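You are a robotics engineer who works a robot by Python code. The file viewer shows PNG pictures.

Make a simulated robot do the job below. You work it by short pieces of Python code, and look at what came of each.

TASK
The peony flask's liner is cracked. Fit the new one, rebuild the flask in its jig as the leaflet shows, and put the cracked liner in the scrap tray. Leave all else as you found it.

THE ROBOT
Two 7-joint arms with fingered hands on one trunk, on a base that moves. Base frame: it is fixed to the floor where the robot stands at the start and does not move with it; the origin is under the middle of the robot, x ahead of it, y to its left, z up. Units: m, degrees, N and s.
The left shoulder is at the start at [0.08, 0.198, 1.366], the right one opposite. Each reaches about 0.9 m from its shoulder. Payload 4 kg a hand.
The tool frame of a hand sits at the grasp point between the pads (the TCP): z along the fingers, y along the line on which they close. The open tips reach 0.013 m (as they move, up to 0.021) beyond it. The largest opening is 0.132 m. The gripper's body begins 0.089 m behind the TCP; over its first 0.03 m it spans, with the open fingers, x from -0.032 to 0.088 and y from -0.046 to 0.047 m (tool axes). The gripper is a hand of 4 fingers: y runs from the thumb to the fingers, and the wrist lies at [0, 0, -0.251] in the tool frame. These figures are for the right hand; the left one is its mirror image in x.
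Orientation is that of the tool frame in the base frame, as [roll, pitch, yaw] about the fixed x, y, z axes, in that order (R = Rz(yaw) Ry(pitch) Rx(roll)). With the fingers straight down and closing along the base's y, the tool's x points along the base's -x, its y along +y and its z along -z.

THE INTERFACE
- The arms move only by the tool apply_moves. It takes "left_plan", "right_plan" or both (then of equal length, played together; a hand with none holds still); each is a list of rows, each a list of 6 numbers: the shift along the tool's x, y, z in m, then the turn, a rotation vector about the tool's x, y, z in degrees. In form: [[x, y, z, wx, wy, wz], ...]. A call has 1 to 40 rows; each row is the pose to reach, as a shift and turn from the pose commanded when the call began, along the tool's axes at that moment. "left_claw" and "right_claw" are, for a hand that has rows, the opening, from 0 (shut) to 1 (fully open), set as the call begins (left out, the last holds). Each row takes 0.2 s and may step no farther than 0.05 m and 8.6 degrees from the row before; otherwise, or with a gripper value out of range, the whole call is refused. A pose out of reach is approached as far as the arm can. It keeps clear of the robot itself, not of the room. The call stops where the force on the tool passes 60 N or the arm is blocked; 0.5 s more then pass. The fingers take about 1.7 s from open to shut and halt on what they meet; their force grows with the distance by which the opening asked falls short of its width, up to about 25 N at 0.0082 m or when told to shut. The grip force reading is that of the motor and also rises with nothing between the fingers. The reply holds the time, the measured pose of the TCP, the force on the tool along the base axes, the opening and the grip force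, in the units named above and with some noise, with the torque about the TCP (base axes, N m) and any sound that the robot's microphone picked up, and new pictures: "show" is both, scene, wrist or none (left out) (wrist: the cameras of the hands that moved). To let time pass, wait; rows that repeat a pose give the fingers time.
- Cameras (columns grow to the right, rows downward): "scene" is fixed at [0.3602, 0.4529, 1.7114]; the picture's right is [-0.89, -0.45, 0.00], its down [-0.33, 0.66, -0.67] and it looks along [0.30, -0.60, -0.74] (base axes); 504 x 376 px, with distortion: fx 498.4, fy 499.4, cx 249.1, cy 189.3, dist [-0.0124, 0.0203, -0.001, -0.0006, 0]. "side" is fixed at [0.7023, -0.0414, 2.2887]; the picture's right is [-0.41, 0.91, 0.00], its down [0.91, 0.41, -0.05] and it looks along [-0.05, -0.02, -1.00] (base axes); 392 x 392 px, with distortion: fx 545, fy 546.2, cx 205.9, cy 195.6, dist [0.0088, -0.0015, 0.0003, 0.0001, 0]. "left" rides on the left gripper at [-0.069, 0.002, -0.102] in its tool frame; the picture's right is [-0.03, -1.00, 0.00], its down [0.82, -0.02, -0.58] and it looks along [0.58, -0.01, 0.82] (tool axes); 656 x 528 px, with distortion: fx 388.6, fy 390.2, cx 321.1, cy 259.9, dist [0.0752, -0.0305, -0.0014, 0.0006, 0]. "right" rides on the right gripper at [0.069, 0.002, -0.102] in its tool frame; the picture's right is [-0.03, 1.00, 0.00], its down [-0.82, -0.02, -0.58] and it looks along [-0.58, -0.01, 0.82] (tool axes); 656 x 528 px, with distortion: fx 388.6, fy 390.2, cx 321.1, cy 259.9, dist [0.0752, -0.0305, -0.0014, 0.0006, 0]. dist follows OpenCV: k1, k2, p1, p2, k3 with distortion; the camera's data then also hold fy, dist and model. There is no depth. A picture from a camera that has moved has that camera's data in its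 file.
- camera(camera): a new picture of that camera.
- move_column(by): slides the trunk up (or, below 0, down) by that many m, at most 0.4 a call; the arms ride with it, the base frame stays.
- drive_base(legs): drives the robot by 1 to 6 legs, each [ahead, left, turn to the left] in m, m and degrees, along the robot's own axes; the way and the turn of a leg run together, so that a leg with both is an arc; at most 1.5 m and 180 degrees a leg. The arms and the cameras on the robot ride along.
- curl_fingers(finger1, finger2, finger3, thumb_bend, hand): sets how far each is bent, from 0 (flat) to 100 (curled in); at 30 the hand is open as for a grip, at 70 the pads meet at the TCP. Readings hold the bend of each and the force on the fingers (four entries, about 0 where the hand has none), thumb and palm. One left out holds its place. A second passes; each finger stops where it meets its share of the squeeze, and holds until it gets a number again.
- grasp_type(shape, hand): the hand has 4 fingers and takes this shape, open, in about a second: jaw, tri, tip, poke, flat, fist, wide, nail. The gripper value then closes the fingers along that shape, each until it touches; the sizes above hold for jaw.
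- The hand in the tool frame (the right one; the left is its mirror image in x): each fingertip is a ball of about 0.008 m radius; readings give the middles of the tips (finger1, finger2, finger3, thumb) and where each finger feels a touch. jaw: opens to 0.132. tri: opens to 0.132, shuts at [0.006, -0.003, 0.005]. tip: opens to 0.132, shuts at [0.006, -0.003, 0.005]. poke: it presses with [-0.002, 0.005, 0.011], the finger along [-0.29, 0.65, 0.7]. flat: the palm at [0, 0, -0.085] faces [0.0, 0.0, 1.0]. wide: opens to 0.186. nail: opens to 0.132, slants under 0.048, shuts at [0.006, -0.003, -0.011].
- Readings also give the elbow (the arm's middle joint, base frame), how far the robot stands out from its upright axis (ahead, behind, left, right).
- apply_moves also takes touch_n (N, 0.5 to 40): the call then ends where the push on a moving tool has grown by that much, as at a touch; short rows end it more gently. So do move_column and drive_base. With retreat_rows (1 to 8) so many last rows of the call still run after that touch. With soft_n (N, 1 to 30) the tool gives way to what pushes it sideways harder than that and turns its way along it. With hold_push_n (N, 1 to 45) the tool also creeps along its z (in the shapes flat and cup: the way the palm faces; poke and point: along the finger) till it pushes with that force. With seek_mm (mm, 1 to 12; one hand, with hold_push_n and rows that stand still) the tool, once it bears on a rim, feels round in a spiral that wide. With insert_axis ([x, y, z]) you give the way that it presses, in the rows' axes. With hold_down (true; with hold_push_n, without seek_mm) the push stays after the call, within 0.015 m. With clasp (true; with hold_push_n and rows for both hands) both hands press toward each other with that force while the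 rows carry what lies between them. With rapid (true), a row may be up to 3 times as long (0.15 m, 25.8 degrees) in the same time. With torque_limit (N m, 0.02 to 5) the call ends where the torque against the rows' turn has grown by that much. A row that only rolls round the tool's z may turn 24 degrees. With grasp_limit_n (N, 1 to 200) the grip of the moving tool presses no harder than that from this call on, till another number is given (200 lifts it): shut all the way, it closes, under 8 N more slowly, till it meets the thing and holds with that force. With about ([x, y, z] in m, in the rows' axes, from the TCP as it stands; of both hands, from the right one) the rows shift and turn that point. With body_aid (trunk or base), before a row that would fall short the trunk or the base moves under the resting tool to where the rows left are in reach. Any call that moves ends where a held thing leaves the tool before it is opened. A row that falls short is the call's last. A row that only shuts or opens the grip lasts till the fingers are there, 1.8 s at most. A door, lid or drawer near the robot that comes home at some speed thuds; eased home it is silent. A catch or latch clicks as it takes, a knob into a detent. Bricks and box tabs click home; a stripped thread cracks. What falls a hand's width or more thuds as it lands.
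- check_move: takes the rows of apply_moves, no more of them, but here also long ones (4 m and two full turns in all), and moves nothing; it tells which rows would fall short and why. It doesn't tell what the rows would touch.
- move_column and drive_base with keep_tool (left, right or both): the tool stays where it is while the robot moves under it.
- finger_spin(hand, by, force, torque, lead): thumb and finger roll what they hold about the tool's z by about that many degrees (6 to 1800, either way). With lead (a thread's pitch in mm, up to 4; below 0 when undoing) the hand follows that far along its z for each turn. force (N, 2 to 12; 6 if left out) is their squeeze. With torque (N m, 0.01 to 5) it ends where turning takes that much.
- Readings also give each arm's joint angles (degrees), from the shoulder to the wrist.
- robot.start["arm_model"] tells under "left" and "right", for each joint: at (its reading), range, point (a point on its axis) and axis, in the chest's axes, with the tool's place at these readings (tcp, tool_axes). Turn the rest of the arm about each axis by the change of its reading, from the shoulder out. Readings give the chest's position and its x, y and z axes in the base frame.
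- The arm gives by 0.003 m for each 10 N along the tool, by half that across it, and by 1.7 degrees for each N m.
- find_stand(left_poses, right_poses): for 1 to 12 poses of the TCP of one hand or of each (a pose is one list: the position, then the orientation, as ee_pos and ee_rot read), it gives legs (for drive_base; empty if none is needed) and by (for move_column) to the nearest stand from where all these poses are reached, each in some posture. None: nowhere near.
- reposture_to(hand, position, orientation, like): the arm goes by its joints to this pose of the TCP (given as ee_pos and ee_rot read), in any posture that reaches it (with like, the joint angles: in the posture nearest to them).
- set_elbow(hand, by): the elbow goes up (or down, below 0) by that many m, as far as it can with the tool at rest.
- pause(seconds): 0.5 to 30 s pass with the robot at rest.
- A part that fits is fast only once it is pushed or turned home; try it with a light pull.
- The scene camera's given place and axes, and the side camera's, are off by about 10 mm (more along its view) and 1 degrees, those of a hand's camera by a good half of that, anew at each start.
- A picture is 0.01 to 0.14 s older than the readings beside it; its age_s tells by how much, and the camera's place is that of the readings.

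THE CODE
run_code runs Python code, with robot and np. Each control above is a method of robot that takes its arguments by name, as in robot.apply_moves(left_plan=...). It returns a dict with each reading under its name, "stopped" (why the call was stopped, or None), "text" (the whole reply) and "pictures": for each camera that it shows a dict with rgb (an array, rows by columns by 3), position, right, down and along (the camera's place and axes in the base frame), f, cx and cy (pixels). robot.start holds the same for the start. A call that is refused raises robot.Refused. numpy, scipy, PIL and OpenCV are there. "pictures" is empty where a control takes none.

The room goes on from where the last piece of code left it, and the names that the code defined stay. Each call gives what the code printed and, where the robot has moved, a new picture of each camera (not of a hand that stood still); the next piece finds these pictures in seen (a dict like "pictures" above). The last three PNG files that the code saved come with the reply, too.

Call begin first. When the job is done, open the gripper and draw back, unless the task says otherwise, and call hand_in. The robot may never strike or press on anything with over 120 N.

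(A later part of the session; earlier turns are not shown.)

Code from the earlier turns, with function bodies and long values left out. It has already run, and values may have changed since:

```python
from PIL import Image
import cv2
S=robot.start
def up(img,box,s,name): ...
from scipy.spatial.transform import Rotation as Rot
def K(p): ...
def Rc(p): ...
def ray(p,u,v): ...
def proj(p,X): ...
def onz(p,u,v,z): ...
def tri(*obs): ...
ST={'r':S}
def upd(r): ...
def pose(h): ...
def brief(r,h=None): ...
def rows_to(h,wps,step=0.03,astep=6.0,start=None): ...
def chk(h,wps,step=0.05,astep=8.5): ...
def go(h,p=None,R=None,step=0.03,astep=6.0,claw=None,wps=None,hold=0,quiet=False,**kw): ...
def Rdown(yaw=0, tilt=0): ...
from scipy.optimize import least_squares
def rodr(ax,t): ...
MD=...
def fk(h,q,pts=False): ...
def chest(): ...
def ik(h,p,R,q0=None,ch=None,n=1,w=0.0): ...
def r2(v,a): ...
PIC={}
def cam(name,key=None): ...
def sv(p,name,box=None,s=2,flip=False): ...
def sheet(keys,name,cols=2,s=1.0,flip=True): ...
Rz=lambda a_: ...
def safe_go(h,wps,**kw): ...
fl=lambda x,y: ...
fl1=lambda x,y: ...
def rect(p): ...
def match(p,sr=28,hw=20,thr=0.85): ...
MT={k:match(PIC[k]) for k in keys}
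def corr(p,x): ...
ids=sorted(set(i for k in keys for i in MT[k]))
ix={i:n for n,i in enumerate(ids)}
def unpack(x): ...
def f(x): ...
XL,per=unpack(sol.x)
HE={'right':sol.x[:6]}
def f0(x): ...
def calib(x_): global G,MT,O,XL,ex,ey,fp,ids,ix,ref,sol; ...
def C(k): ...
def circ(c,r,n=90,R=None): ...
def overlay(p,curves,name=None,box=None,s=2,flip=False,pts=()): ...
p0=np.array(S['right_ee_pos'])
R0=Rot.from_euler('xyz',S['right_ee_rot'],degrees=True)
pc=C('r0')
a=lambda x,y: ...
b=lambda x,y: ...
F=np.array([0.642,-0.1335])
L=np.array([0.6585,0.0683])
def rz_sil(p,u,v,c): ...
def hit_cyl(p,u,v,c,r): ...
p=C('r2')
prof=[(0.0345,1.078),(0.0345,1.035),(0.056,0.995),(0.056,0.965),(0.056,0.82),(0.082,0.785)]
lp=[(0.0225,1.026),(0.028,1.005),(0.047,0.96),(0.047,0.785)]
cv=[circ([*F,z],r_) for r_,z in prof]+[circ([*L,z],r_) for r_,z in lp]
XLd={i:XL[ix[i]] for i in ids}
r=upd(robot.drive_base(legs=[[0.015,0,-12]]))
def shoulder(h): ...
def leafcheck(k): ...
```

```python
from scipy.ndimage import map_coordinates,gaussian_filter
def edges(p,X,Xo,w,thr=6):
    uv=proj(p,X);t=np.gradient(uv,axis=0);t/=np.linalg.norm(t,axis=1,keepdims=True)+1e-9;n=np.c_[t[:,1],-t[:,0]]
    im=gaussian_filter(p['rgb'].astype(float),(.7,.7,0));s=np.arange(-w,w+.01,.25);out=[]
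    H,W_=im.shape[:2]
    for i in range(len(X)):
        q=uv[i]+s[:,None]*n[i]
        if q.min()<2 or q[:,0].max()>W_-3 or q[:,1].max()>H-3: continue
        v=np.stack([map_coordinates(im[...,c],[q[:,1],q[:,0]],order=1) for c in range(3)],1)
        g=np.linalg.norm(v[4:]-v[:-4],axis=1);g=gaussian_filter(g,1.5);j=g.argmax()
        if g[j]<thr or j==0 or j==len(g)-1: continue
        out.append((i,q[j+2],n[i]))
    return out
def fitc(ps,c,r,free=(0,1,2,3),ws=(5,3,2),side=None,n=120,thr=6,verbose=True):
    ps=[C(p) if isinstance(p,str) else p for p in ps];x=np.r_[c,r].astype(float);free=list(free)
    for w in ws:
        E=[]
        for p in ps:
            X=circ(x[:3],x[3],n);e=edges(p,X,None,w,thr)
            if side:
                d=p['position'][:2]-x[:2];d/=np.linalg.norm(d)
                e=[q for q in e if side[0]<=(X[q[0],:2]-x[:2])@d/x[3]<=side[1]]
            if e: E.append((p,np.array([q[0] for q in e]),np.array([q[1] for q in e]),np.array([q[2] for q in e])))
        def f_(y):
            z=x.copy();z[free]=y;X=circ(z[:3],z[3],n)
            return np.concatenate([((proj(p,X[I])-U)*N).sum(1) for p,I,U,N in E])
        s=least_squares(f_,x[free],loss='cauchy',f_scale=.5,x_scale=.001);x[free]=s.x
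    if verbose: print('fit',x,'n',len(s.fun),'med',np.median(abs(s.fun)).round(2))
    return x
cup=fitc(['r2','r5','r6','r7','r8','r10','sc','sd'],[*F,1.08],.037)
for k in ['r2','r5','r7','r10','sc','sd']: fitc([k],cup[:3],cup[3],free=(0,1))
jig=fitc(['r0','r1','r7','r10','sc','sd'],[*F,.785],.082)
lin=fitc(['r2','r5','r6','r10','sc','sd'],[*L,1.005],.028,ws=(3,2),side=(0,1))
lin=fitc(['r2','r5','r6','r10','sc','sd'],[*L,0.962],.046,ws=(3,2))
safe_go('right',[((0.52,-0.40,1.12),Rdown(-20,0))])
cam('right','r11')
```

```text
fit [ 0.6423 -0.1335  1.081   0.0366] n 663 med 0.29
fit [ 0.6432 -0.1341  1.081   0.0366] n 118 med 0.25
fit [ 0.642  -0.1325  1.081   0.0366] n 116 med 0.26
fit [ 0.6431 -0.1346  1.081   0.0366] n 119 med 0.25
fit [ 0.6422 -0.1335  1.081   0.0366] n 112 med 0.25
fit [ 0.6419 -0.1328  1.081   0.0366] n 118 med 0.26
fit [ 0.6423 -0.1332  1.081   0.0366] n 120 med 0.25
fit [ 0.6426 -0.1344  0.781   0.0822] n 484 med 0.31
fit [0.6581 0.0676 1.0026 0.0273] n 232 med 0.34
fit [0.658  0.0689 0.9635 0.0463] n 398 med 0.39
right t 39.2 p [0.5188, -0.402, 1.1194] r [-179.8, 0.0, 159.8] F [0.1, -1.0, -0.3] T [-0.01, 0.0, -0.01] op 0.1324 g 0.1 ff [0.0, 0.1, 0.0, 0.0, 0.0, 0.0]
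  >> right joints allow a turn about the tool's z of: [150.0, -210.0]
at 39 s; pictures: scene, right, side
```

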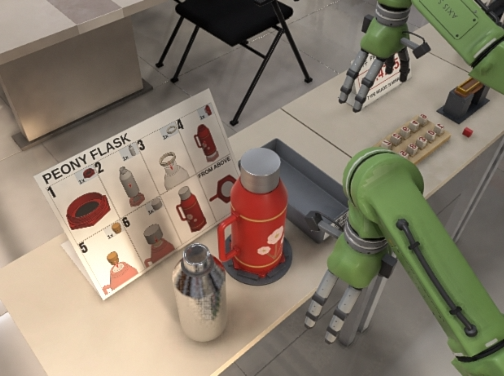

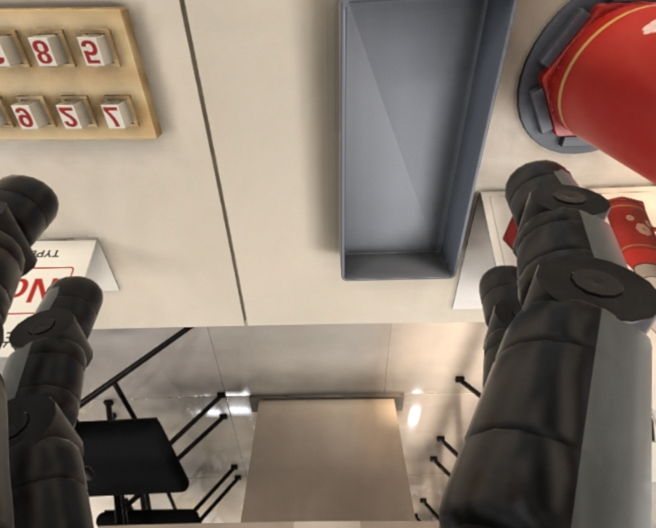

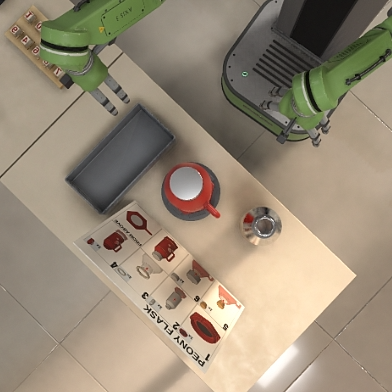

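```python
F=np.array([0.6423,-0.1336]);L=np.array([0.658,0.0686])
U=np.array([np.cos(np.radians(-20.3)),np.sin(np.radians(-20.3))]);V=np.array([-U[1],U[0]])
def uv_(X): return np.array([(X[:2]-F)@U,(X[:2]-F)@V,X[2]])
def tb(u,v,z): return np.r_[F+u*U+v*V,z]
for n,o in {'tray FR':[(C('r11'),342,279),(C('r0'),125,441),(C('r1'),146,396),(C('r10'),76,240)],
 'tray FL':[(C('r11'),454,277),(C('r0'),245,461),(C('r1'),254,414),(C('r10'),179,250)],
 'tray NR':[(C('r0'),145,242),(C('r1'),169,203),b(356,57)],
 'tray NL':[(C('r0'),315,284),(C('r1'),318,243),b(500,188)],
 'seam far':[(C('r11'),245,324),(C('sd'),0,178),(C('sc'),281,108)],
 'seam near':[(C('r1'),11,31),(C('sd'),123,51),(C('r7'),20,269)],
 'corner NL':[(C('sd'),356,276),(C('r6'),*fl1(756-656,267))],
 'type FL':[(C('r11'),159,135),(C('sd'),60,88)],
 }.items():
    X,e=tri(*o);print(n,X,uv_(X),e)
print(uv_(np.r_[L,0]))
for h in ('left','right'): print(h,uv_(shoulder(h)))
RL=lambda yaw=0,tilt=0:Rdown(yaw,tilt)*Rz(180)
print(ST['r']['left_joint angles'])
chk('left',[((0.45,0.20,1.06),Rdown(-12,10)),((0.55,0.25,1.14),Rdown(-90,0)),((0.66,0.18,1.19),RL(-20,0))])
chk('left',[((0.45,0.20,1.06),Rdown(-12,10)),((0.55,0.25,1.14),Rdown(70,0)),((0.66,0.18,1.19),RL(-20,0))])
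```

```text
tray FR [ 0.7527 -0.4544  0.8367] [ 0.2148 -0.2625  0.8367] [0.0015 0.0017 0.0005 0.0013]
tray FL [ 0.7943 -0.3238  0.8412] [ 0.2085 -0.1256  0.8412] [0.0017 0.0007 0.0024 0.0019]
tray NR [ 0.484  -0.3555  0.8371] [-0.0715 -0.263   0.8371] [0.0011 0.0019 0.0027]
tray NL [ 0.5277 -0.2286  0.8383] [-0.0745 -0.1289  0.8383] [0.0016 0.0011 0.0005]
seam far [ 0.8189 -0.6337  0.7858] [ 0.3391 -0.4078  0.7858] [0.0009 0.0017 0.0008]
seam near [ 0.3598 -0.4659  0.7836] [-0.1496 -0.4096  0.7836] [0.0019 0.0022 0.0035]
corner NL [0.673  0.3763 0.7767] [-0.1481  0.4889  0.7767] [0.0007 0.0007]
type FL [ 0.5254 -0.5801  0.7932] [ 0.0453 -0.4594  0.7932] [0.0009 0.0009]
[-0.0554  0.1951  0.    ]
left [-0.5835  0.1133  1.4328]
right [-0.5254 -0.2775  1.4328]
[-16.4, -45.7, 83.1, 77.3, 115.6, 153.0, -138.0]
left hand would fall short: row 3, 5, 6, 7, 8, 9, 10, 11, 12, 13, 14, 15, 16, 17, 18, 19, 20, 21, 22, 23, 24, 25, 26, 27 (row 3: the arm would meet the robot's body; short by 0.016 m and 1.0 degrees; another posture of the arm reaches the last pose; with body_aid the robot looks for a place from which the rows are in reach)
left fingertips at the last pose, as now bent (base frame): [[0.617, 0.117, 1.186], [0.651, 0.105, 1.186], [0.701, 0.244, 1.186], [0.668, 0.257, 1.186]]
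left hand would fall short: row 3 (row 3: the arm would meet the robot's body; short by 0.016 m and 1.0 degrees; another posture of the arm reaches the last pose; with body_aid the robot looks for a place from which the rows are in reach)
left fingertips at the last pose, as now bent (base frame): [[0.617, 0.117, 1.186], [0.651, 0.105, 1.186], [0.701, 0.244, 1.186], [0.668, 0.257, 1.186]]
at 39 s; pictures: scene, side
```

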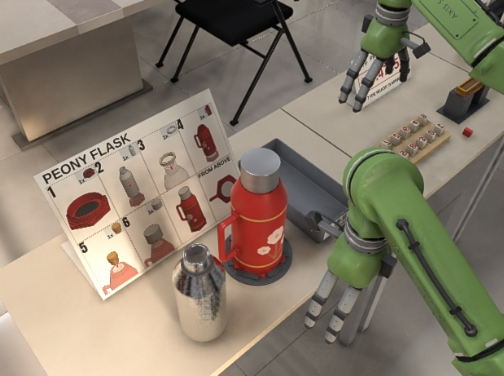

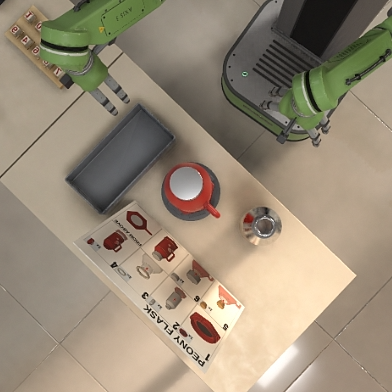

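```python
def cam(name,key=None):
    r=robot.camera(camera=name);p=dict(r['pictures'][name]);p['hand']=name
    if key: PIC[key]=p
    return p
ok=safe_go('left',[((0.48,0.06,1.07),Rdown(-12,12)),((0.60,0.25,1.13),Rdown(20,5))])
if ok: ok=safe_go('left',[((0.64,0.25,1.17),Rdown(90,0)),((0.69,0.12,1.19),RL(-30,0))],astep=7)
if ok:
    cam('left','l1')
    if safe_go('left',[((0.68,-0.05,1.19),RL(10,0))]): cam('left','l2')
    if safe_go('left',[((0.76,0.0,1.15),RL(-25,20))]): cam('left','l3')
    if safe_go('left',[((0.74,0.08,1.23),RL(-5,40)*Rz(80))]): cam('left','l4')
    sheet([k for k in ('l1','l2','l3','l4') if k in PIC],'a.png')
```

```text
left t 42.7 p [0.6003, 0.2515, 1.129] r [-180.0, 4.8, -159.9] F [0.0, -0.4, -0.4] T [0.02, -0.01, 0.02] op 0.132 g 0.0 ff [0.0, 0.0, 0.1, 0.0, 0.1, 0.1]
  >> left joints allow a turn about the tool's z of: [40.0, -320.0]
left t 47.2 p [0.6885, 0.1179, 1.1924] r [-179.8, -0.2, -30.2] F [0.0, 0.6, 0.7] T [0.02, 0.02, 0.0] op 0.132 g 0.0 ff [0.0, 0.0, 0.0, 0.1, 0.0, 0.0]
  >> left joints allow a turn about the tool's z of: [180.0, -180.0]
left t 49.7 p [0.6802, -0.0491, 1.1901] r [179.9, 0.0, 10.2] F [-0.2, 0.2, 1.5] T [0.02, 0.01, -0.05] op 0.132 g 0.1 ff [0.0, 0.0, 0.1, 0.1, 0.0, 0.0]
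  >> left joints allow a turn about the tool's z of: [240.0, -120.0]
left t 51.6 p [0.7597, 0.001, 1.1492] r [-180.0, -19.9, -25.3] F [0.5, 0.3, 0.5] T [0.03, -0.02, 0.02] op 0.132 g 0.0 ff [0.0, 0.1, 0.0, 0.1, 0.1, 0.0]
  >> left joints allow a turn about the tool's z of: [220.0, -130.0]
left t 54.7 p [0.7399, 0.0792, 1.2304] r [-140.5, -6.6, -87.0] F [0.2, -0.1, -0.9] T [-0.02, 0.01, 0.02] op 0.132 g 0.2 ff [0.0, 0.0, 0.0, 0.1, 0.1, 0.0]
  >> left joints allow a turn about the tool's z of: [160.0, -200.0]
at 55 s; pictures: scene, left, side, a.png
```

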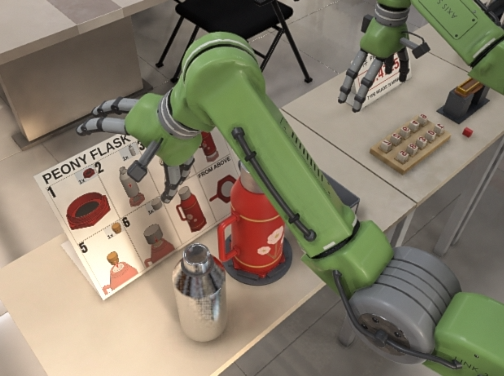

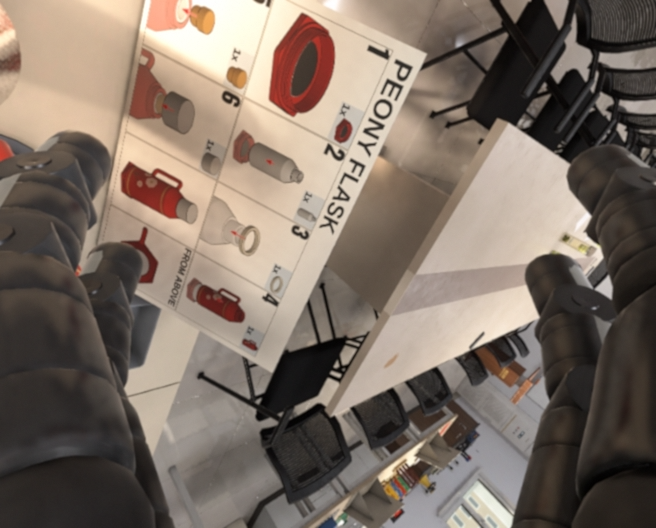

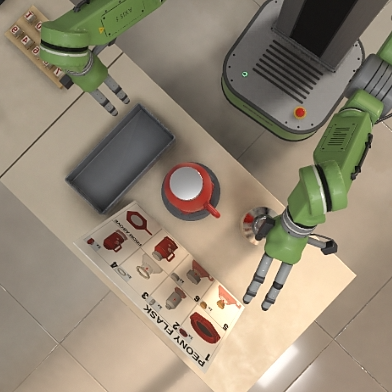

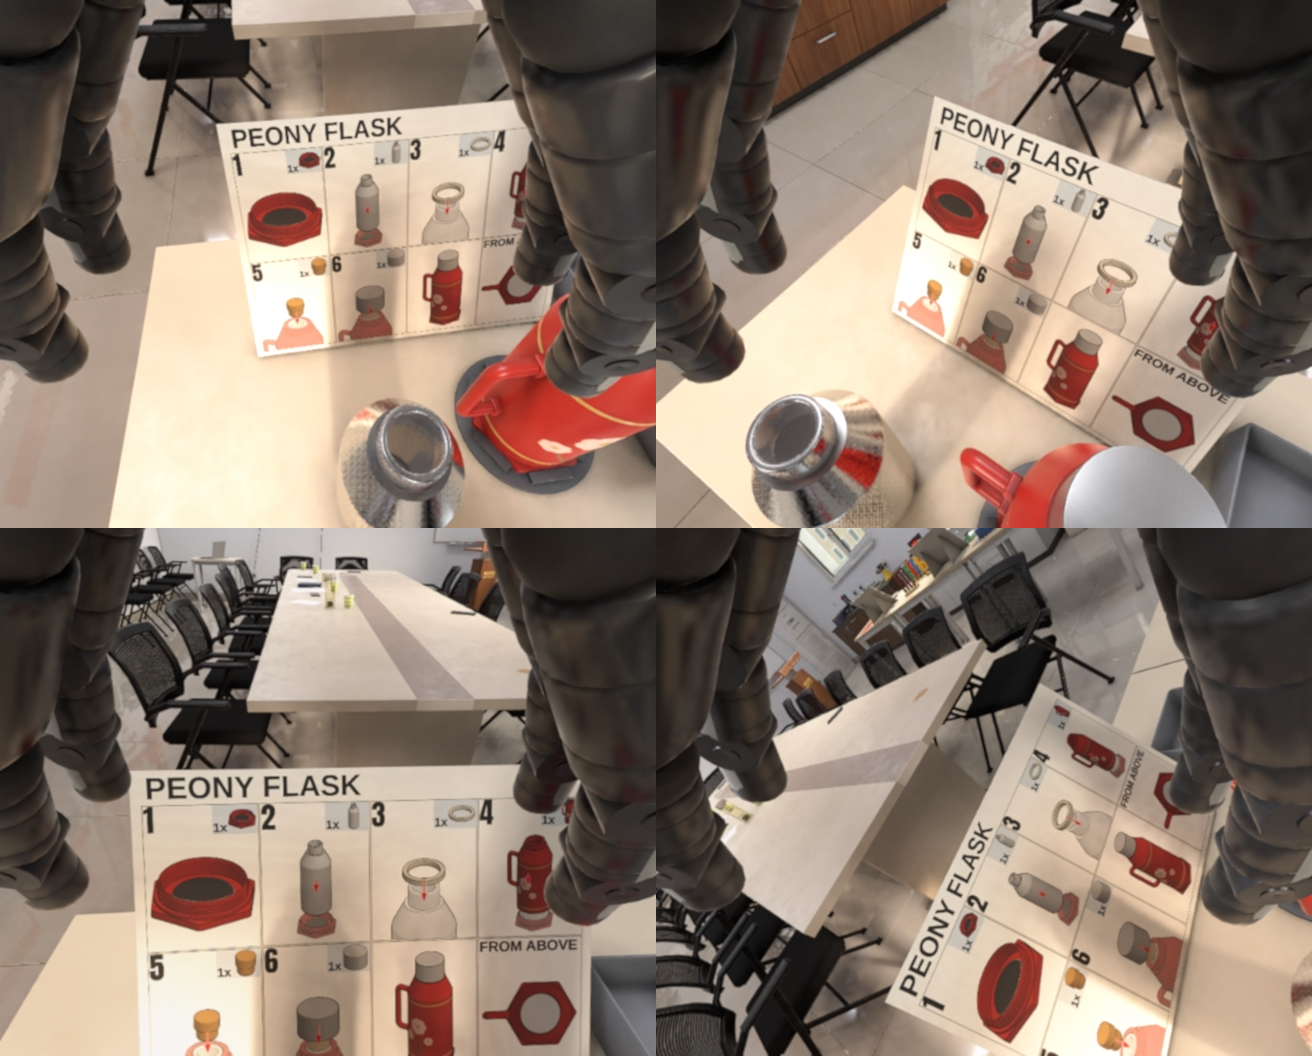

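```python
HE['left']=np.zeros(6);lk=['l1','l2','l3','l4']
for it in range(2):
    ML={k:match(C(k),sr=35 if it==0 else 10) for k in lk}
    def g(x):
        r=[]
        for n,k in enumerate(lk):
            I=[i for i in ML[k] if i in XLd]
            if I: r.append(((proj(corr(PIC[k],x[:6]+x[6+6*n:12+6*n]),[XLd[i] for i in I])-np.array([ML[k][i] for i in I]))/.4).ravel())
        return np.concatenate(r+[x[6:]/np.tile([.0005]*3+[.0012]*3,4)])
    s_=least_squares(g,np.r_[HE['left'],np.zeros(24)],loss='soft_l1',x_scale=.001);HE['left']=s_.x[:6]
    print({k:len(v) for k,v in ML.items()},s_.x[:3],np.degrees(s_.x[3:6]),np.median(abs(s_.fun))*.4)
print(s_.x[6:].reshape(-1,6)*1000)
safe_go('left',[((0.70,0.22,1.20),RL(0,15)),((0.60,0.28,1.15),RL(-20,10))])
safe_go('right',[((0.55,-0.30,1.16),Rdown(-12,0)),((0.61,-0.20,1.16),Rdown(-65,0))])
sv(cam('scene'),'a.png',box=(200,0,400,200),s=5)
```

```text
{'l1': 74, 'l2': 74, 'l3': 78, 'l4': 83} [-0.003   0.0061  0.0027] [-0.5866 -0.4603 -0.3729] 0.06859502333986711
{'l1': 80, 'l2': 80, 'l3': 80, 'l4': 87} [-0.0029  0.0061  0.0028] [-0.5787 -0.4787 -0.3675] 0.06110042820756689
[[-0.7746  0.3694  0.5639 -1.5629 -0.9233 -0.1532]
 [-0.0344 -0.293  -0.3518  1.5325 -0.0714  0.7706]
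 [ 0.2365  0.8233  0.4677 -0.6264 -0.3181  0.0754]
 [ 0.2745 -1.4221 -0.8274  0.6365  2.9315 -0.6503]]
left t 59.2 p [0.5973, 0.2833, 1.1504] r [179.9, -10.2, -20.3] F [-0.1, -0.3, -0.2] T [-0.01, 0.0, -0.03] op 0.132 g 0.1 ff [0.0, 0.0, 0.0, 0.1, 0.2, 0.0]
  >> left joints allow a turn about the tool's z of: [170.0, -180.0]
right t 63.1 p [0.6079, -0.2006, 1.1597] r [179.9, -0.1, 115.1] F [0.3, 1.2, -0.4] T [-0.01, 0.0, 0.01] op 0.1324 g 0.0 ff [0.0, 0.1, 0.0, 0.0, 0.0, 0.0]
  >> right joints allow a turn about the tool's z of: [90.0, -280.0]
at 63 s; pictures: scene, right, left, side, a.png
```

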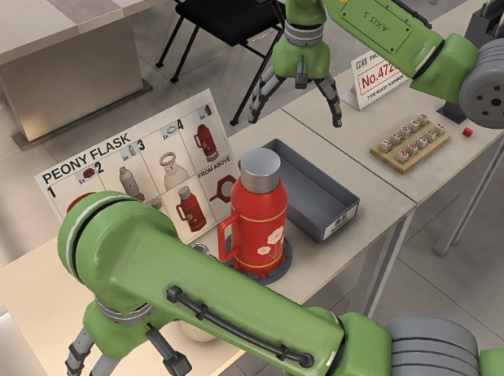

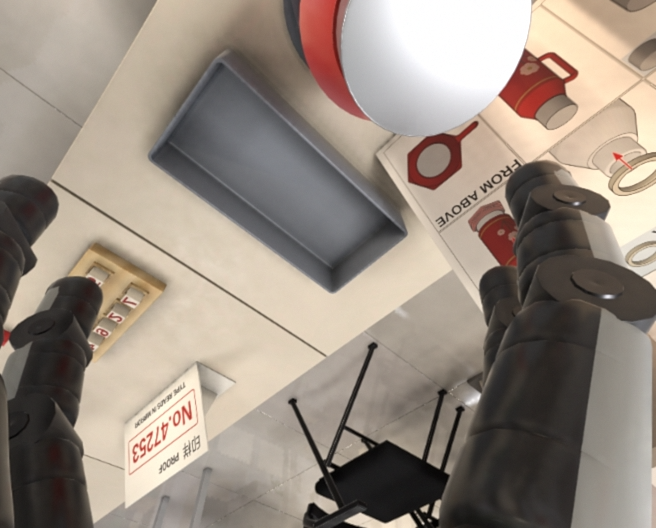

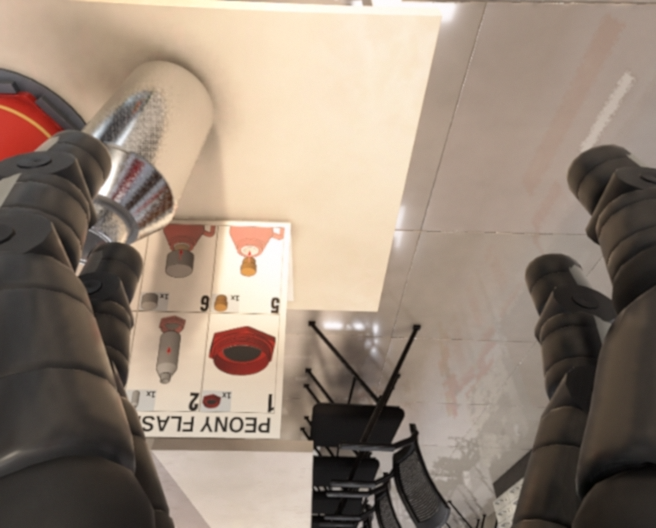

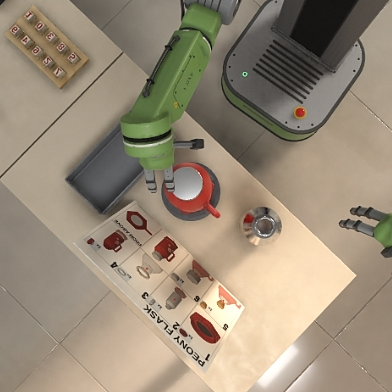

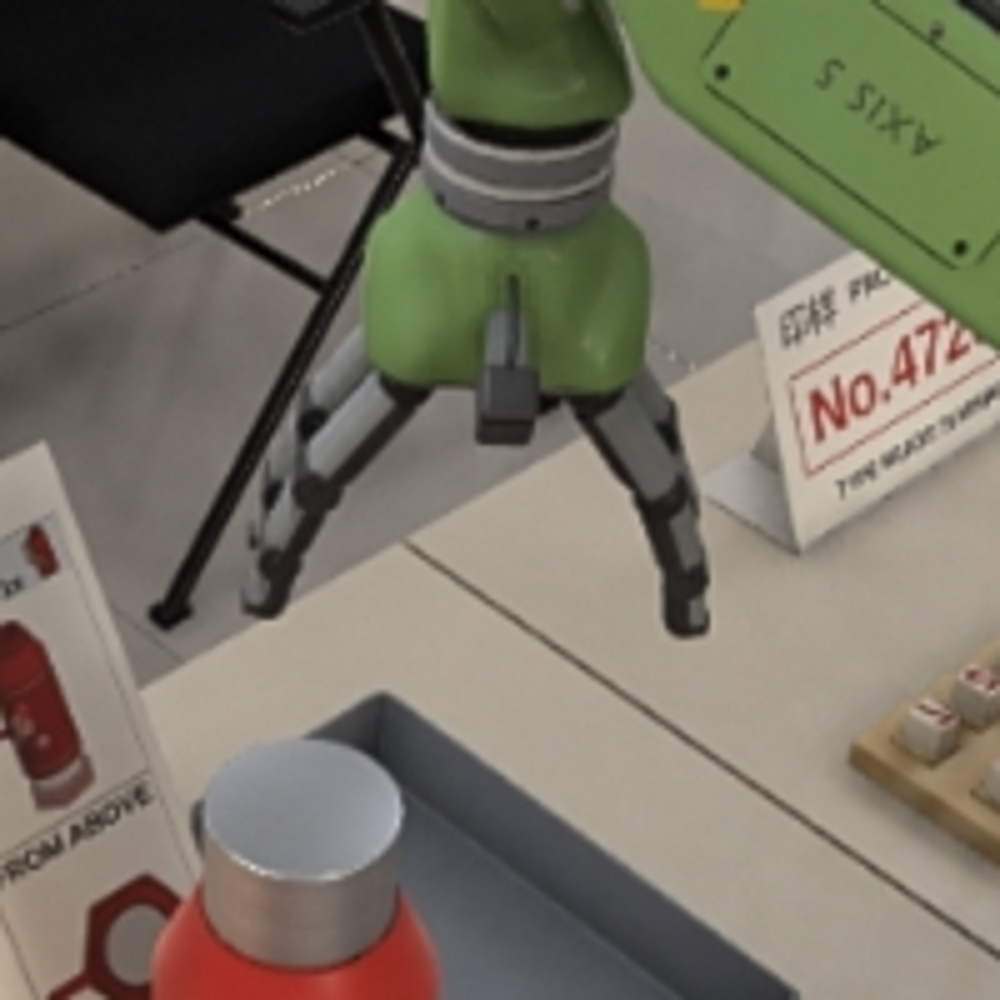

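```python
def rel(h,d=(0,0,0),n=None,spin=0,hold=0,claw=None,step=0.01,quiet=False,astep=8,**kw):
    # shift d in base axes from the commanded pose; spin = turn about the tool's z (deg)
    p0,R0=pose(h);dl=R0.inv().apply(np.array(d,float))
    n=n or int(max(1,np.ceil(np.linalg.norm(d)/step),np.ceil(abs(spin)/astep)))
    rows=[[*map(float,dl*i/n),0.,0.,float(spin*i/n)] for i in range(1,n+1)];rows+=[rows[-1]]*hold
    a_={h+'_plan':rows}
    if claw is not None: a_[h+'_claw']=claw
    r=upd(robot.apply_moves(**a_,**kw))
    if not quiet or r.get('stopped'): brief(r,h)
    return r
def meas(h,n=4):
    ps=[];Rs=[];Fs=[];Ts=[]
    for i in range(n):
        r=upd(robot.pause(seconds=0.5));p,R=pose(h);ps.append(p);Rs.append(R.as_quat());Fs.append(r[h+'_contact_force']);Ts.append(r[h+'_wrist_torque'])
    return np.mean(ps,0),Rot.from_quat(Rs).mean(),np.mean(Fs,0),np.mean(Ts,0)
def fine(h,p,R,it=2,tol=0.0005,**kw):
    for i in range(it):
        p0,R0,_,_=meas(h,3)
        if np.linalg.norm(p0-p)<tol and np.degrees((R*R0.inv()).magnitude())<0.25: break
        rows=rows_to(h,[(p,R)],0.01,3,start=(p0,R0));r=upd(robot.apply_moves(**{h+'_plan':rows},**kw))
        if r['stopped']: brief(r,h);break
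    p0,R0,Fm,Tm=meas(h,3);print('fine err',(p0-p)*1000,(R0*R.inv()).as_rotvec(degrees=True).round(2),'F',Fm.round(1))
RC=Rdown(-20.3,0)
safe_go('right',[((*F,1.13),RC)])
cam('right','r12');fitc(['r12'],cup[:3],cup[3],free=(0,1))
go('right',(*F,1.06),RC,step=0.015,claw=0.8)
fine('right',np.r_[F,1.06],RC)
r=rel('right',claw=0.0,hold=3,grasp_limit_n=15);print(r['right_fingertips'])
r=rel('right',(0,0,0.004),n=4,hold=3)
```

```text
right t 65.2 p [0.6444, -0.1333, 1.1302] r [179.9, -0.2, 160.0] F [0.3, -0.8, -0.9] T [0.0, -0.02, 0.04] op 0.1324 g 0.0 ff [0.0, 0.0, 0.0, 0.0, 0.0, 0.1]
  >> right joints allow a turn about the tool's z of: [120.0, -240.0]
fit [ 0.6423 -0.1336  1.081   0.0366] n 95 med 0.32
right t 66.6 p [0.6411, -0.1348, 1.0588] r [-179.7, 0.1, 159.4] F [-0.2, -0.2, -0.8] T [-0.03, -0.03, -0.01] op 0.1 g 0.0 ff [0.1, 0.0, 0.0, 0.0, 0.1, 0.1]
  >> right joints allow a turn about the tool's z of: [100.0, -250.0]
fine err [0.8333 0.3667 0.9   ] [-0.12  0.15  0.1 ] F [ 0.2  0.4 -0.5]
right t 75.0 p [0.6433, -0.1333, 1.0607] r [-179.8, -0.1, 159.9] F [0.2, -0.4, 0.0] T [0.02, 0.02, 0.0] op 0.0591 g 14.9 ff [13.1, 13.1, 12.3, 0.0, 13.2, 0.0]
  >> right joints allow a turn about the tool's z of: [100.0, -250.0]
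[[0.0178, 0.0376, 0.0043], [-0.0175, 0.0351, 0.0049], [-0.0181, -0.0369, 0.0048], [0.0184, -0.0389, 0.0051]]
right t 76.8 p [0.6433, -0.1331, 1.0636] r [-179.9, -0.1, 159.8] F [-0.8, 0.2, 0.3] T [-0.01, 0.01, 0.0] op 0.0591 g 15.0 ff [13.1, 13.3, 12.0, 0.0, 13.8, 0.1]
  >> right joints allow a turn about the tool's z of: [100.0, -250.0]
  >> heard: pop
at 77 s; pictures: scene, right, side
```

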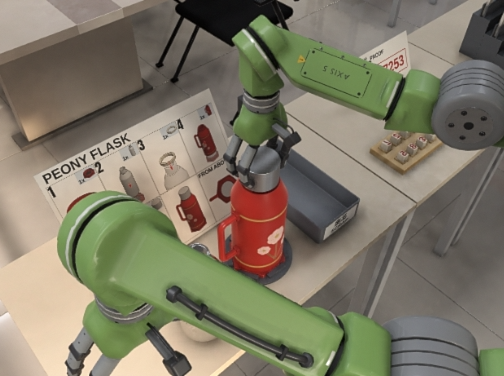

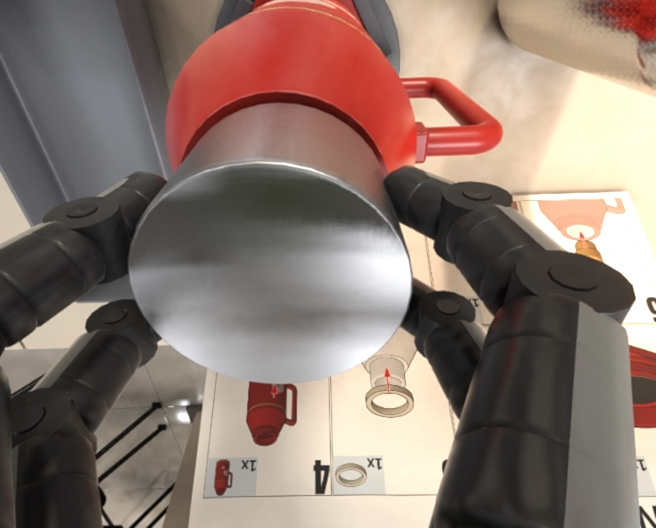

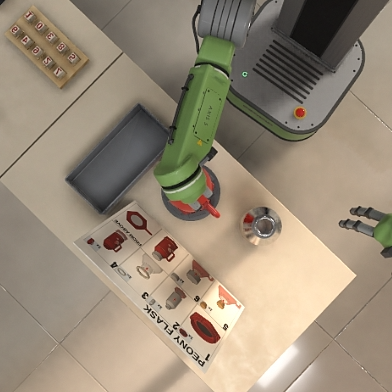

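```python
PIC['cup_grip']=dict(seen['right'],hand='right')
r=rel('right',(0,0,0.02),n=4)
r=rel('right',(0,0,0.05),n=4)
sv(cam('scene'),'a.png',box=(180,80,340,300),s=4)
RP=Rdown(69.7,0)
CUP=tb(-0.08,-0.345,0)[:2]
chk('right',[(tb(-0.03,-0.25,1.12),Rdown(20,0)),((*CUP,1.0),RP),((*CUP,0.80),RP)])
```

```text
right t 78.1 p [0.6418, -0.1331, 1.0846] r [-179.9, -0.1, 159.8] F [-0.9, -0.4, -0.1] T [0.0, 0.02, -0.01] op 0.0591 g 15.2 ff [13.2, 13.4, 12.0, 0.0, 13.7, 0.1]
  >> right joints allow a turn about the tool's z of: [110.0, -250.0]
right t 79.3 p [0.6428, -0.1328, 1.1352] r [-179.9, 0.0, 159.8] F [-0.2, -0.1, 0.1] T [0.0, -0.02, 0.0] op 0.0591 g 15.2 ff [13.2, 13.5, 12.0, 0.0, 13.8, 0.1]
  >> right joints allow a turn about the tool's z of: [120.0, -240.0]
every row is in reach
right fingertips at the last pose, as now bent (base frame): [[0.405, -0.433, 0.795], [0.42, -0.4, 0.795], [0.487, -0.425, 0.795], [0.476, -0.461, 0.795]]
at 79 s; pictures: scene, right, side, a.png
```

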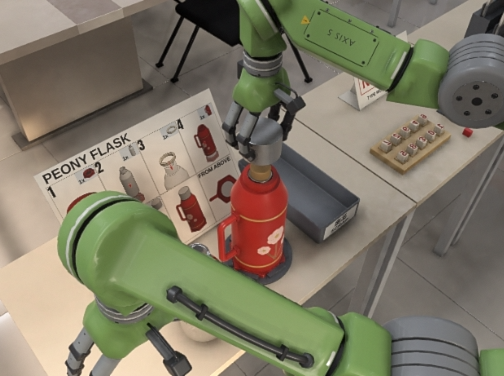

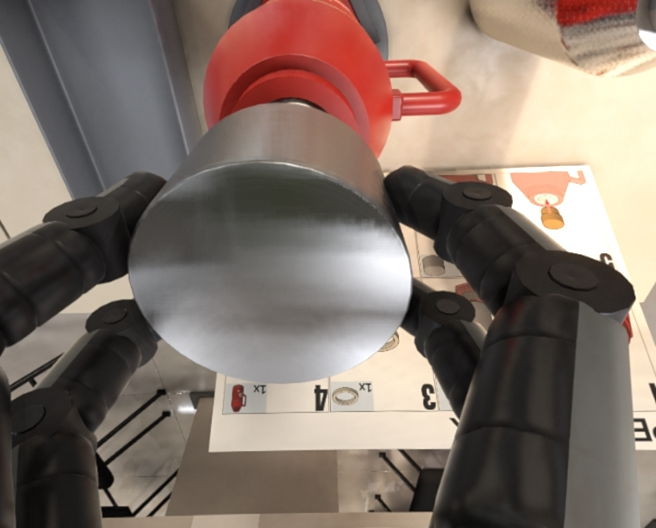

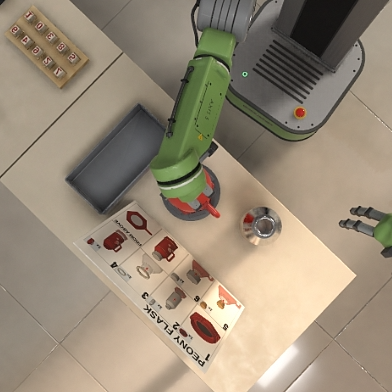

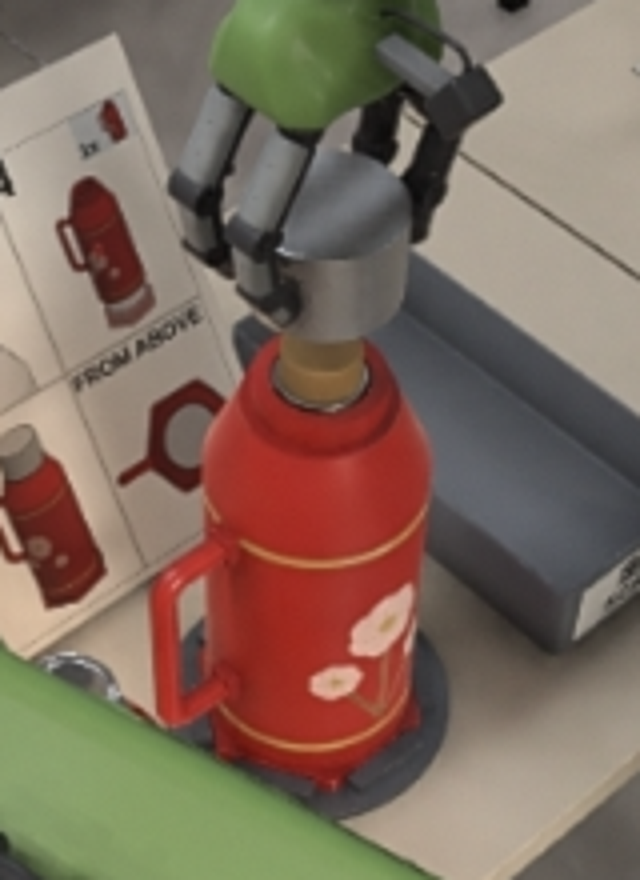

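```python
go('right',wps=[(tb(-0.03,-0.25,1.13),Rdown(20,0)),((*CUP,1.0),RP),((*CUP,0.83),RP)])
fine('right',np.r_[CUP,0.825],RP,it=1)
r=rel('right',(0,0,-0.03),step=0.002,touch_n=3)
cup_put=meas('right');print(cup_put[0],cup_put[2])
```

```text
right t 85.2 p [0.4469, -0.4283, 0.8309] r [179.9, -0.2, -110.7] F [0.5, -0.4, -0.5] T [0.01, -0.01, -0.02] op 0.0588 g 15.2 ff [14.2, 14.0, 13.7, 0.1, 15.6, 0.1]
  >> right joints allow a turn about the tool's z of: [210.0, -140.0]
fine err [-0.4761  0.4835  3.0667] [-0.07 -0.19  0.2 ] F [ 0.   0.4 -0.3]
STOPPED: stopped in row 12 (right hand): the force on the tool changed by as much as was asked; the commanded pose now lies on the row's line, as far along as the tool got
right t 92.7 p [0.4476, -0.4281, 0.8067] r [-179.8, 0.0, -110.1] F [0.4, 0.6, 0.2] T [-0.02, 0.01, -0.02] op 0.0588 g 15.6 ff [14.8, 14.3, 13.8, 0.0, 15.7, 0.0]
  >> right joints allow a turn about the tool's z of: [210.0, -140.0]
  >> stopped in row 12 (right hand): the force on the tool changed by as much as was asked; the commanded pose now lies on the row's line, as far along as the tool got
[ 0.4472 -0.4279  0.8069] [-0.225 -0.05   0.1  ]
at 95 s; pictures: scene, right, side
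```

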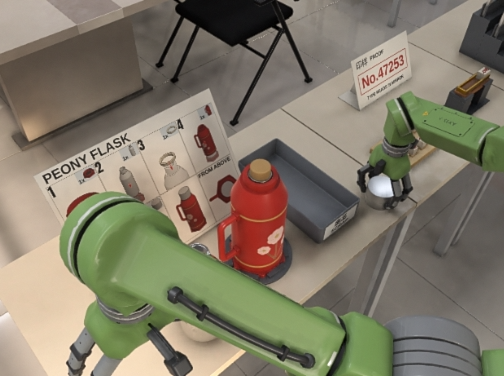

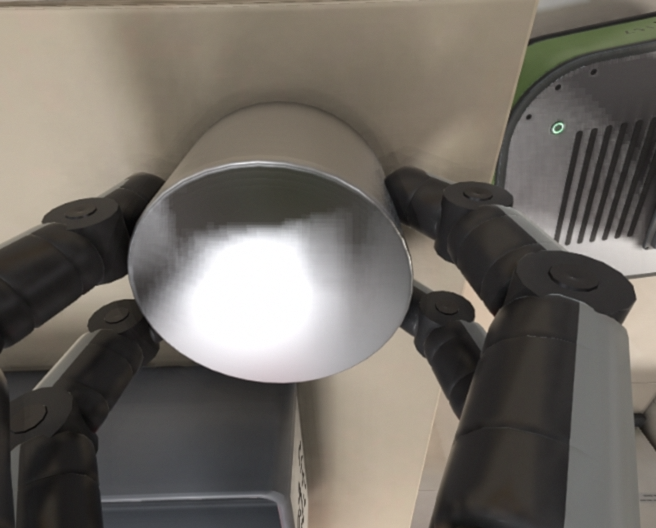

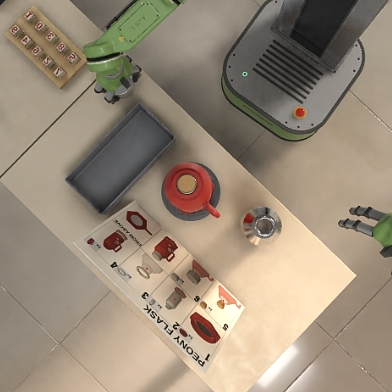

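```python
r=rel('right',claw=0.75,hold=3)
r=rel('right',(0,0,0.06))
go('right',wps=[((*CUP,1.05),RP),(tb(-0.08,-0.2,1.13),Rdown(30,0))]);cam('right','r13')
go('right',tb(-0.04,0,1.13),RC);cam('right','r14');cam('scene','sc1');cam('side','sd1')
sheet(['r13','r14'],'a.png')
```

```text
right t 97.0 p [0.4469, -0.4285, 0.8075] r [-179.8, 0.0, -110.1] F [0.7, 0.8, -0.3] T [0.01, 0.0, 0.02] op 0.0974 g 0.0 ff [0.1, 0.0, 0.0, 0.1, 0.0, 0.1]
  >> right joints allow a turn about the tool's z of: [210.0, -140.0]
right t 98.5 p [0.4459, -0.4283, 0.869] r [-179.7, 0.0, -110.1] F [-0.9, -0.1, -0.2] T [-0.01, -0.03, -0.01] op 0.0974 g 0.0 ff [0.1, 0.0, 0.0, 0.0, 0.1, 0.0]
  >> right joints allow a turn about the tool's z of: [210.0, -130.0]
right t 101.9 p [0.4985, -0.2942, 1.1306] r [179.5, 0.2, -150.0] F [0.8, -0.5, 0.1] T [-0.02, 0.0, -0.04] op 0.0974 g 0.1 ff [0.0, 0.0, 0.1, 0.0, 0.0, 0.1]
  >> right joints allow a turn about the tool's z of: [190.0, -160.0]
right t 104.8 p [0.6043, -0.1176, 1.1288] r [-179.8, 0.0, 159.8] F [-0.1, 0.2, -0.5] T [0.03, 0.02, 0.02] op 0.0974 g 0.1 ff [0.1, 0.0, 0.1, 0.1, 0.0, 0.1]
  >> right joints allow a turn about the tool's z of: [120.0, -240.0]
at 105 s; pictures: scene, right, side, a.png
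```

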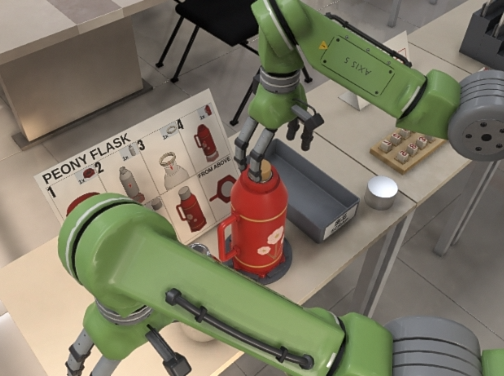

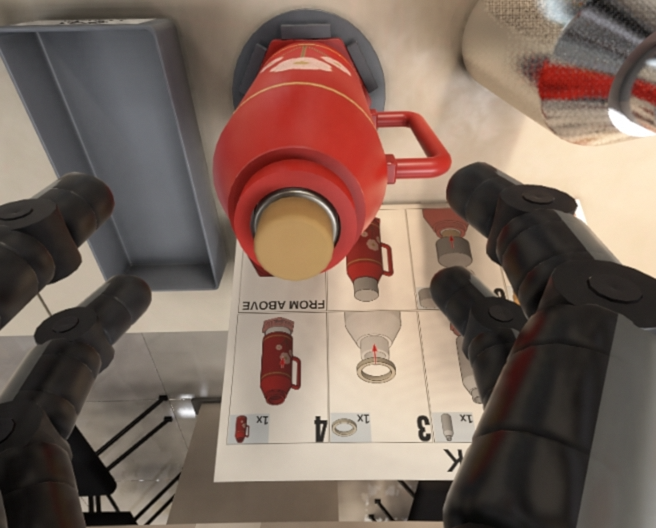

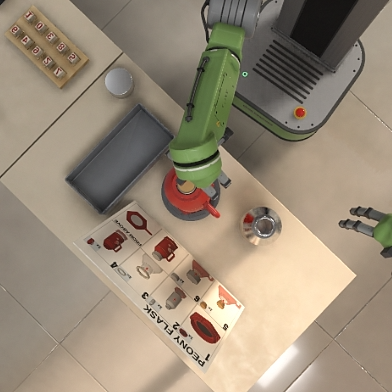

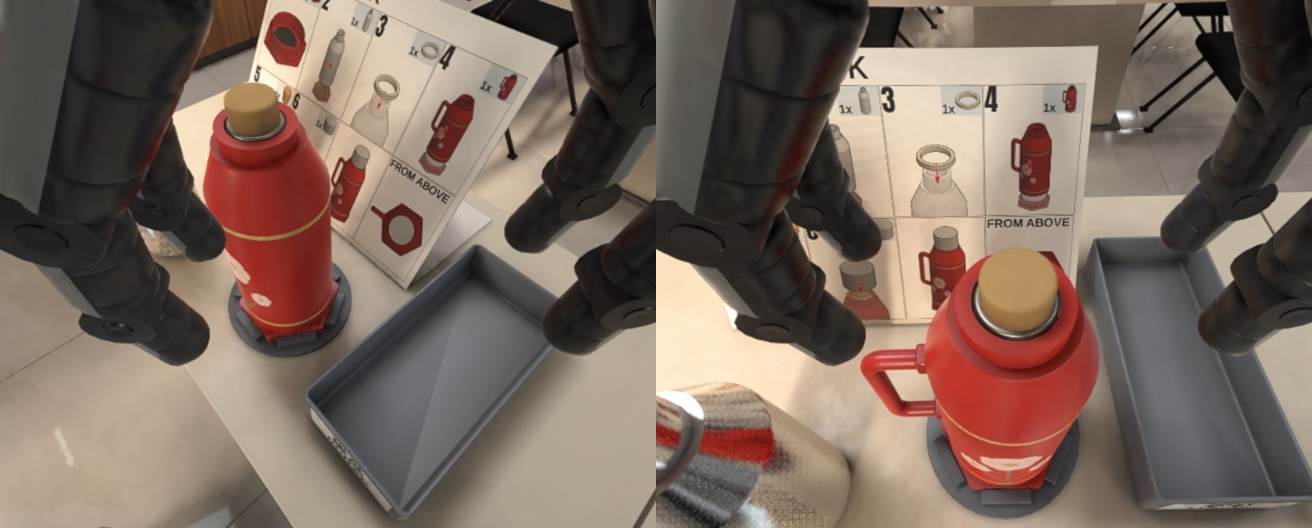

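```python
print(tri((C('r13'),*fl1(250,96)),(C('r14'),*fl1(1018-656,278))))
ck=fitc(['r13','r14'],[*F,1.067],.019,ws=(5,3,2),thr=3)
cv=[circ(ck[:3],ck[3])]+[circ([*F,z],r_) for r_,z in [(0.0325,1.047),(0.0225,1.047),(0.0395,1.034),(0.057,0.992),(0.057,0.797)]]
def zoom(p,cv,X,half,name,s=None,flip=True):
    u,v=proj(p,X)[0];H,W_=p['rgb'].shape[:2]
    box=(max(0,u-half),max(0,v-half),min(W_,u+half),min(H,v+half));return overlay(p,cv,name,box,s or max(1,int(500/half)),flip)
_=zoom(C('r13'),cv,[*F,1.02],100,'a.png');_=zoom(C('r14'),cv,[*F,1.02],120,'b.png')
```

```text
(array([ 0.6426, -0.1336,  1.0679]), array([0.0001, 0.0001]))
fit [ 0.6432 -0.1336  1.0671  0.0197] n 188 med 0.35
at 105 s; pictures: a.png, b.png
```

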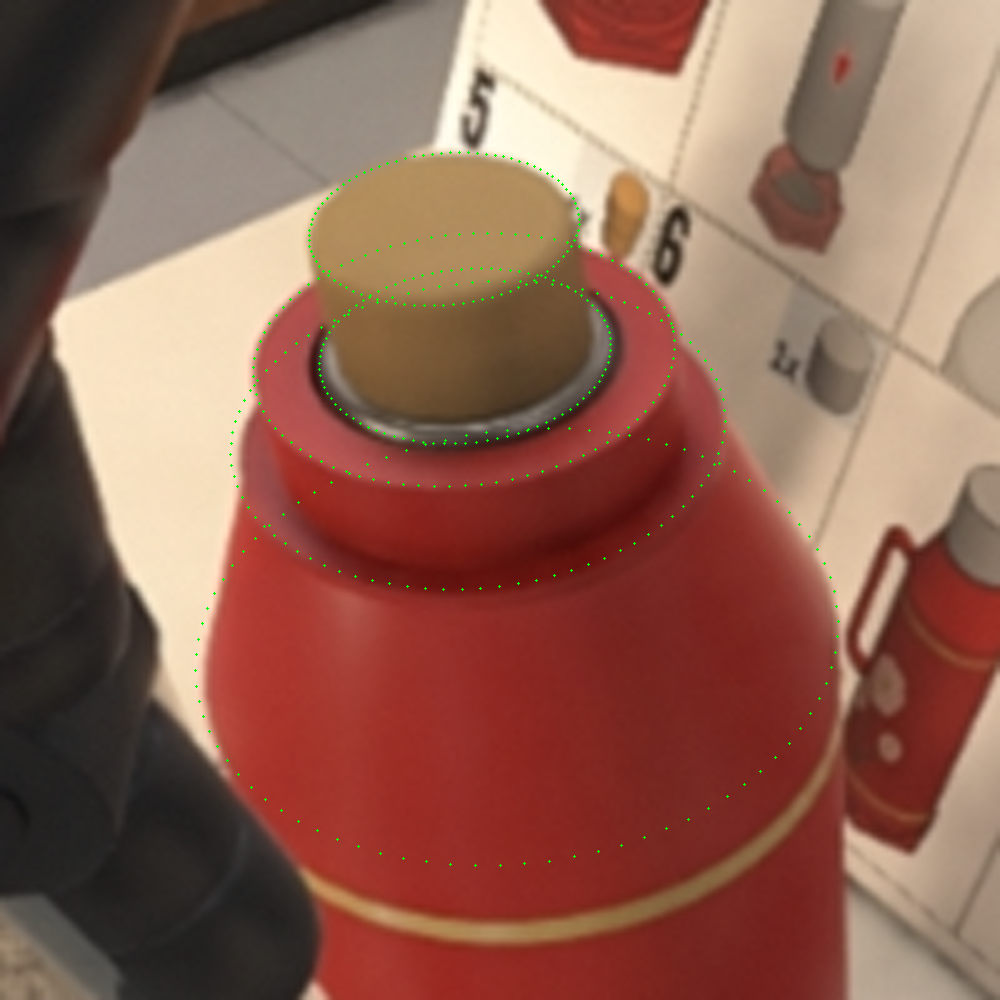

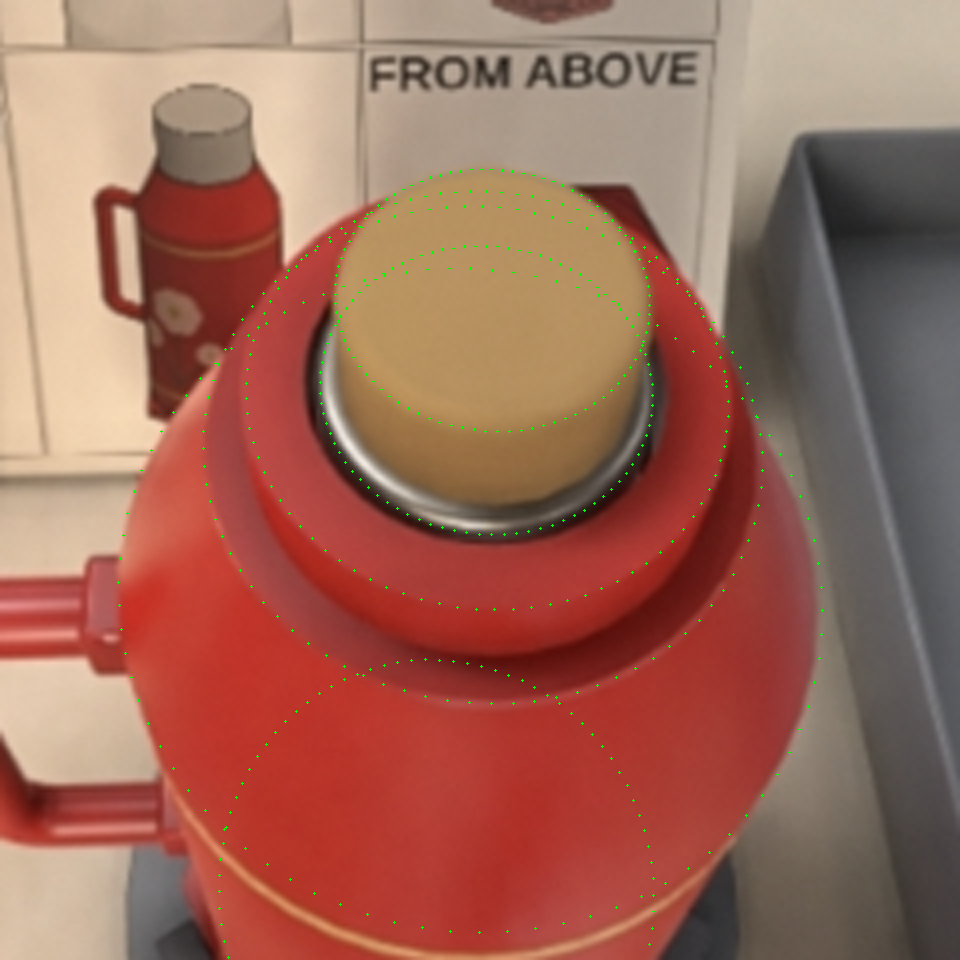

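```python
F=np.array([0.6425,-0.1336])
go('right',(*F,1.10),RC,claw=0.45,step=0.015,hold=2)
r=go('right',(*F,1.0635),RC,step=0.008,hold=2);print(r['right_fingertips'])
fine('right',np.r_[F,1.0635],RC,it=1,tol=0.001)
r=rel('right',claw=0.0,hold=3,grasp_limit_n=18);print(r['right_fingertips'])
cork_grip=meas('right');print(cork_grip[0],cork_grip[2]);cam('right','cork_grip')
for i in range(3):
    r=rel('right',(0,0,0.0015),n=2,hold=2)
```

```text
right t 107.0 p [0.6426, -0.1354, 1.0984] r [-179.8, 0.0, 159.8] F [0.7, 0.4, 0.3] T [0.03, 0.0, 0.0] op 0.0582 g 0.1 ff [0.0, 0.0, 0.0, 0.0, 0.0, 0.1]
  >> right joints allow a turn about the tool's z of: [110.0, -250.0]
right t 108.5 p [0.6431, -0.1341, 1.0637] r [179.8, 0.2, 159.3] F [0.0, -0.2, 0.0] T [-0.01, 0.0, -0.01] op 0.0582 g 0.1 ff [0.0, 0.0, 0.0, 0.0, 0.0, 0.1]
  >> right joints allow a turn about the tool's z of: [100.0, -250.0]
[[0.0187, 0.037, 0.0051], [-0.0183, 0.0373, 0.0052], [-0.0179, -0.0376, 0.0052], [0.0182, -0.0372, 0.0059]]
fine err [ 0.9    -0.1    -0.5333] [-0.31  0.33  0.2 ] F [0.3 0.  0.1]
right t 114.5 p [0.6433, -0.1336, 1.0629] r [-179.6, -0.2, 160.0] F [-0.8, 0.2, -0.2] T [0.0, -0.01, 0.02] op 0.0179 g 18.3 ff [16.9, 14.7, 17.2, 0.0, 16.5, 0.1]
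  >> right joints allow a turn about the tool's z of: [100.0, -250.0]
[[0.0183, 0.0156, 0.005], [-0.0178, 0.0153, 0.0041], [-0.0184, -0.0166, 0.0045], [0.0186, -0.0136, 0.0042]]
[ 0.6433 -0.1336  1.063 ] [-0.575 -0.1   -0.15 ]
right t 117.4 p [0.6418, -0.1333, 1.0651] r [-179.6, -0.2, 159.9] F [-0.9, -0.3, 0.2] T [0.01, 0.01, -0.02] op 0.0179 g 18.1 ff [17.3, 14.5, 17.6, 0.1, 16.5, 0.0]
  >> right joints allow a turn about the tool's z of: [100.0, -250.0]
right t 118.3 p [0.6426, -0.1329, 1.0659] r [-179.6, -0.2, 159.9] F [0.4, -0.4, -0.2] T [0.02, 0.01, -0.04] op 0.0178 g 17.5 ff [17.9, 14.7, 17.9, 0.0, 16.9, 0.1]
  >> right joints allow a turn about the tool's z of: [100.0, -250.0]
right t 119.6 p [0.6429, -0.1336, 1.0672] r [-179.6, -0.2, 159.9] F [-0.9, 0.0, -0.2] T [0.04, 0.01, 0.0] op 0.0182 g 18.3 ff [17.9, 16.2, 18.0, 0.0, 19.9, 0.0]
  >> right joints allow a turn about the tool's z of: [100.0, -250.0]
at 120 s; pictures: scene, right, side
```

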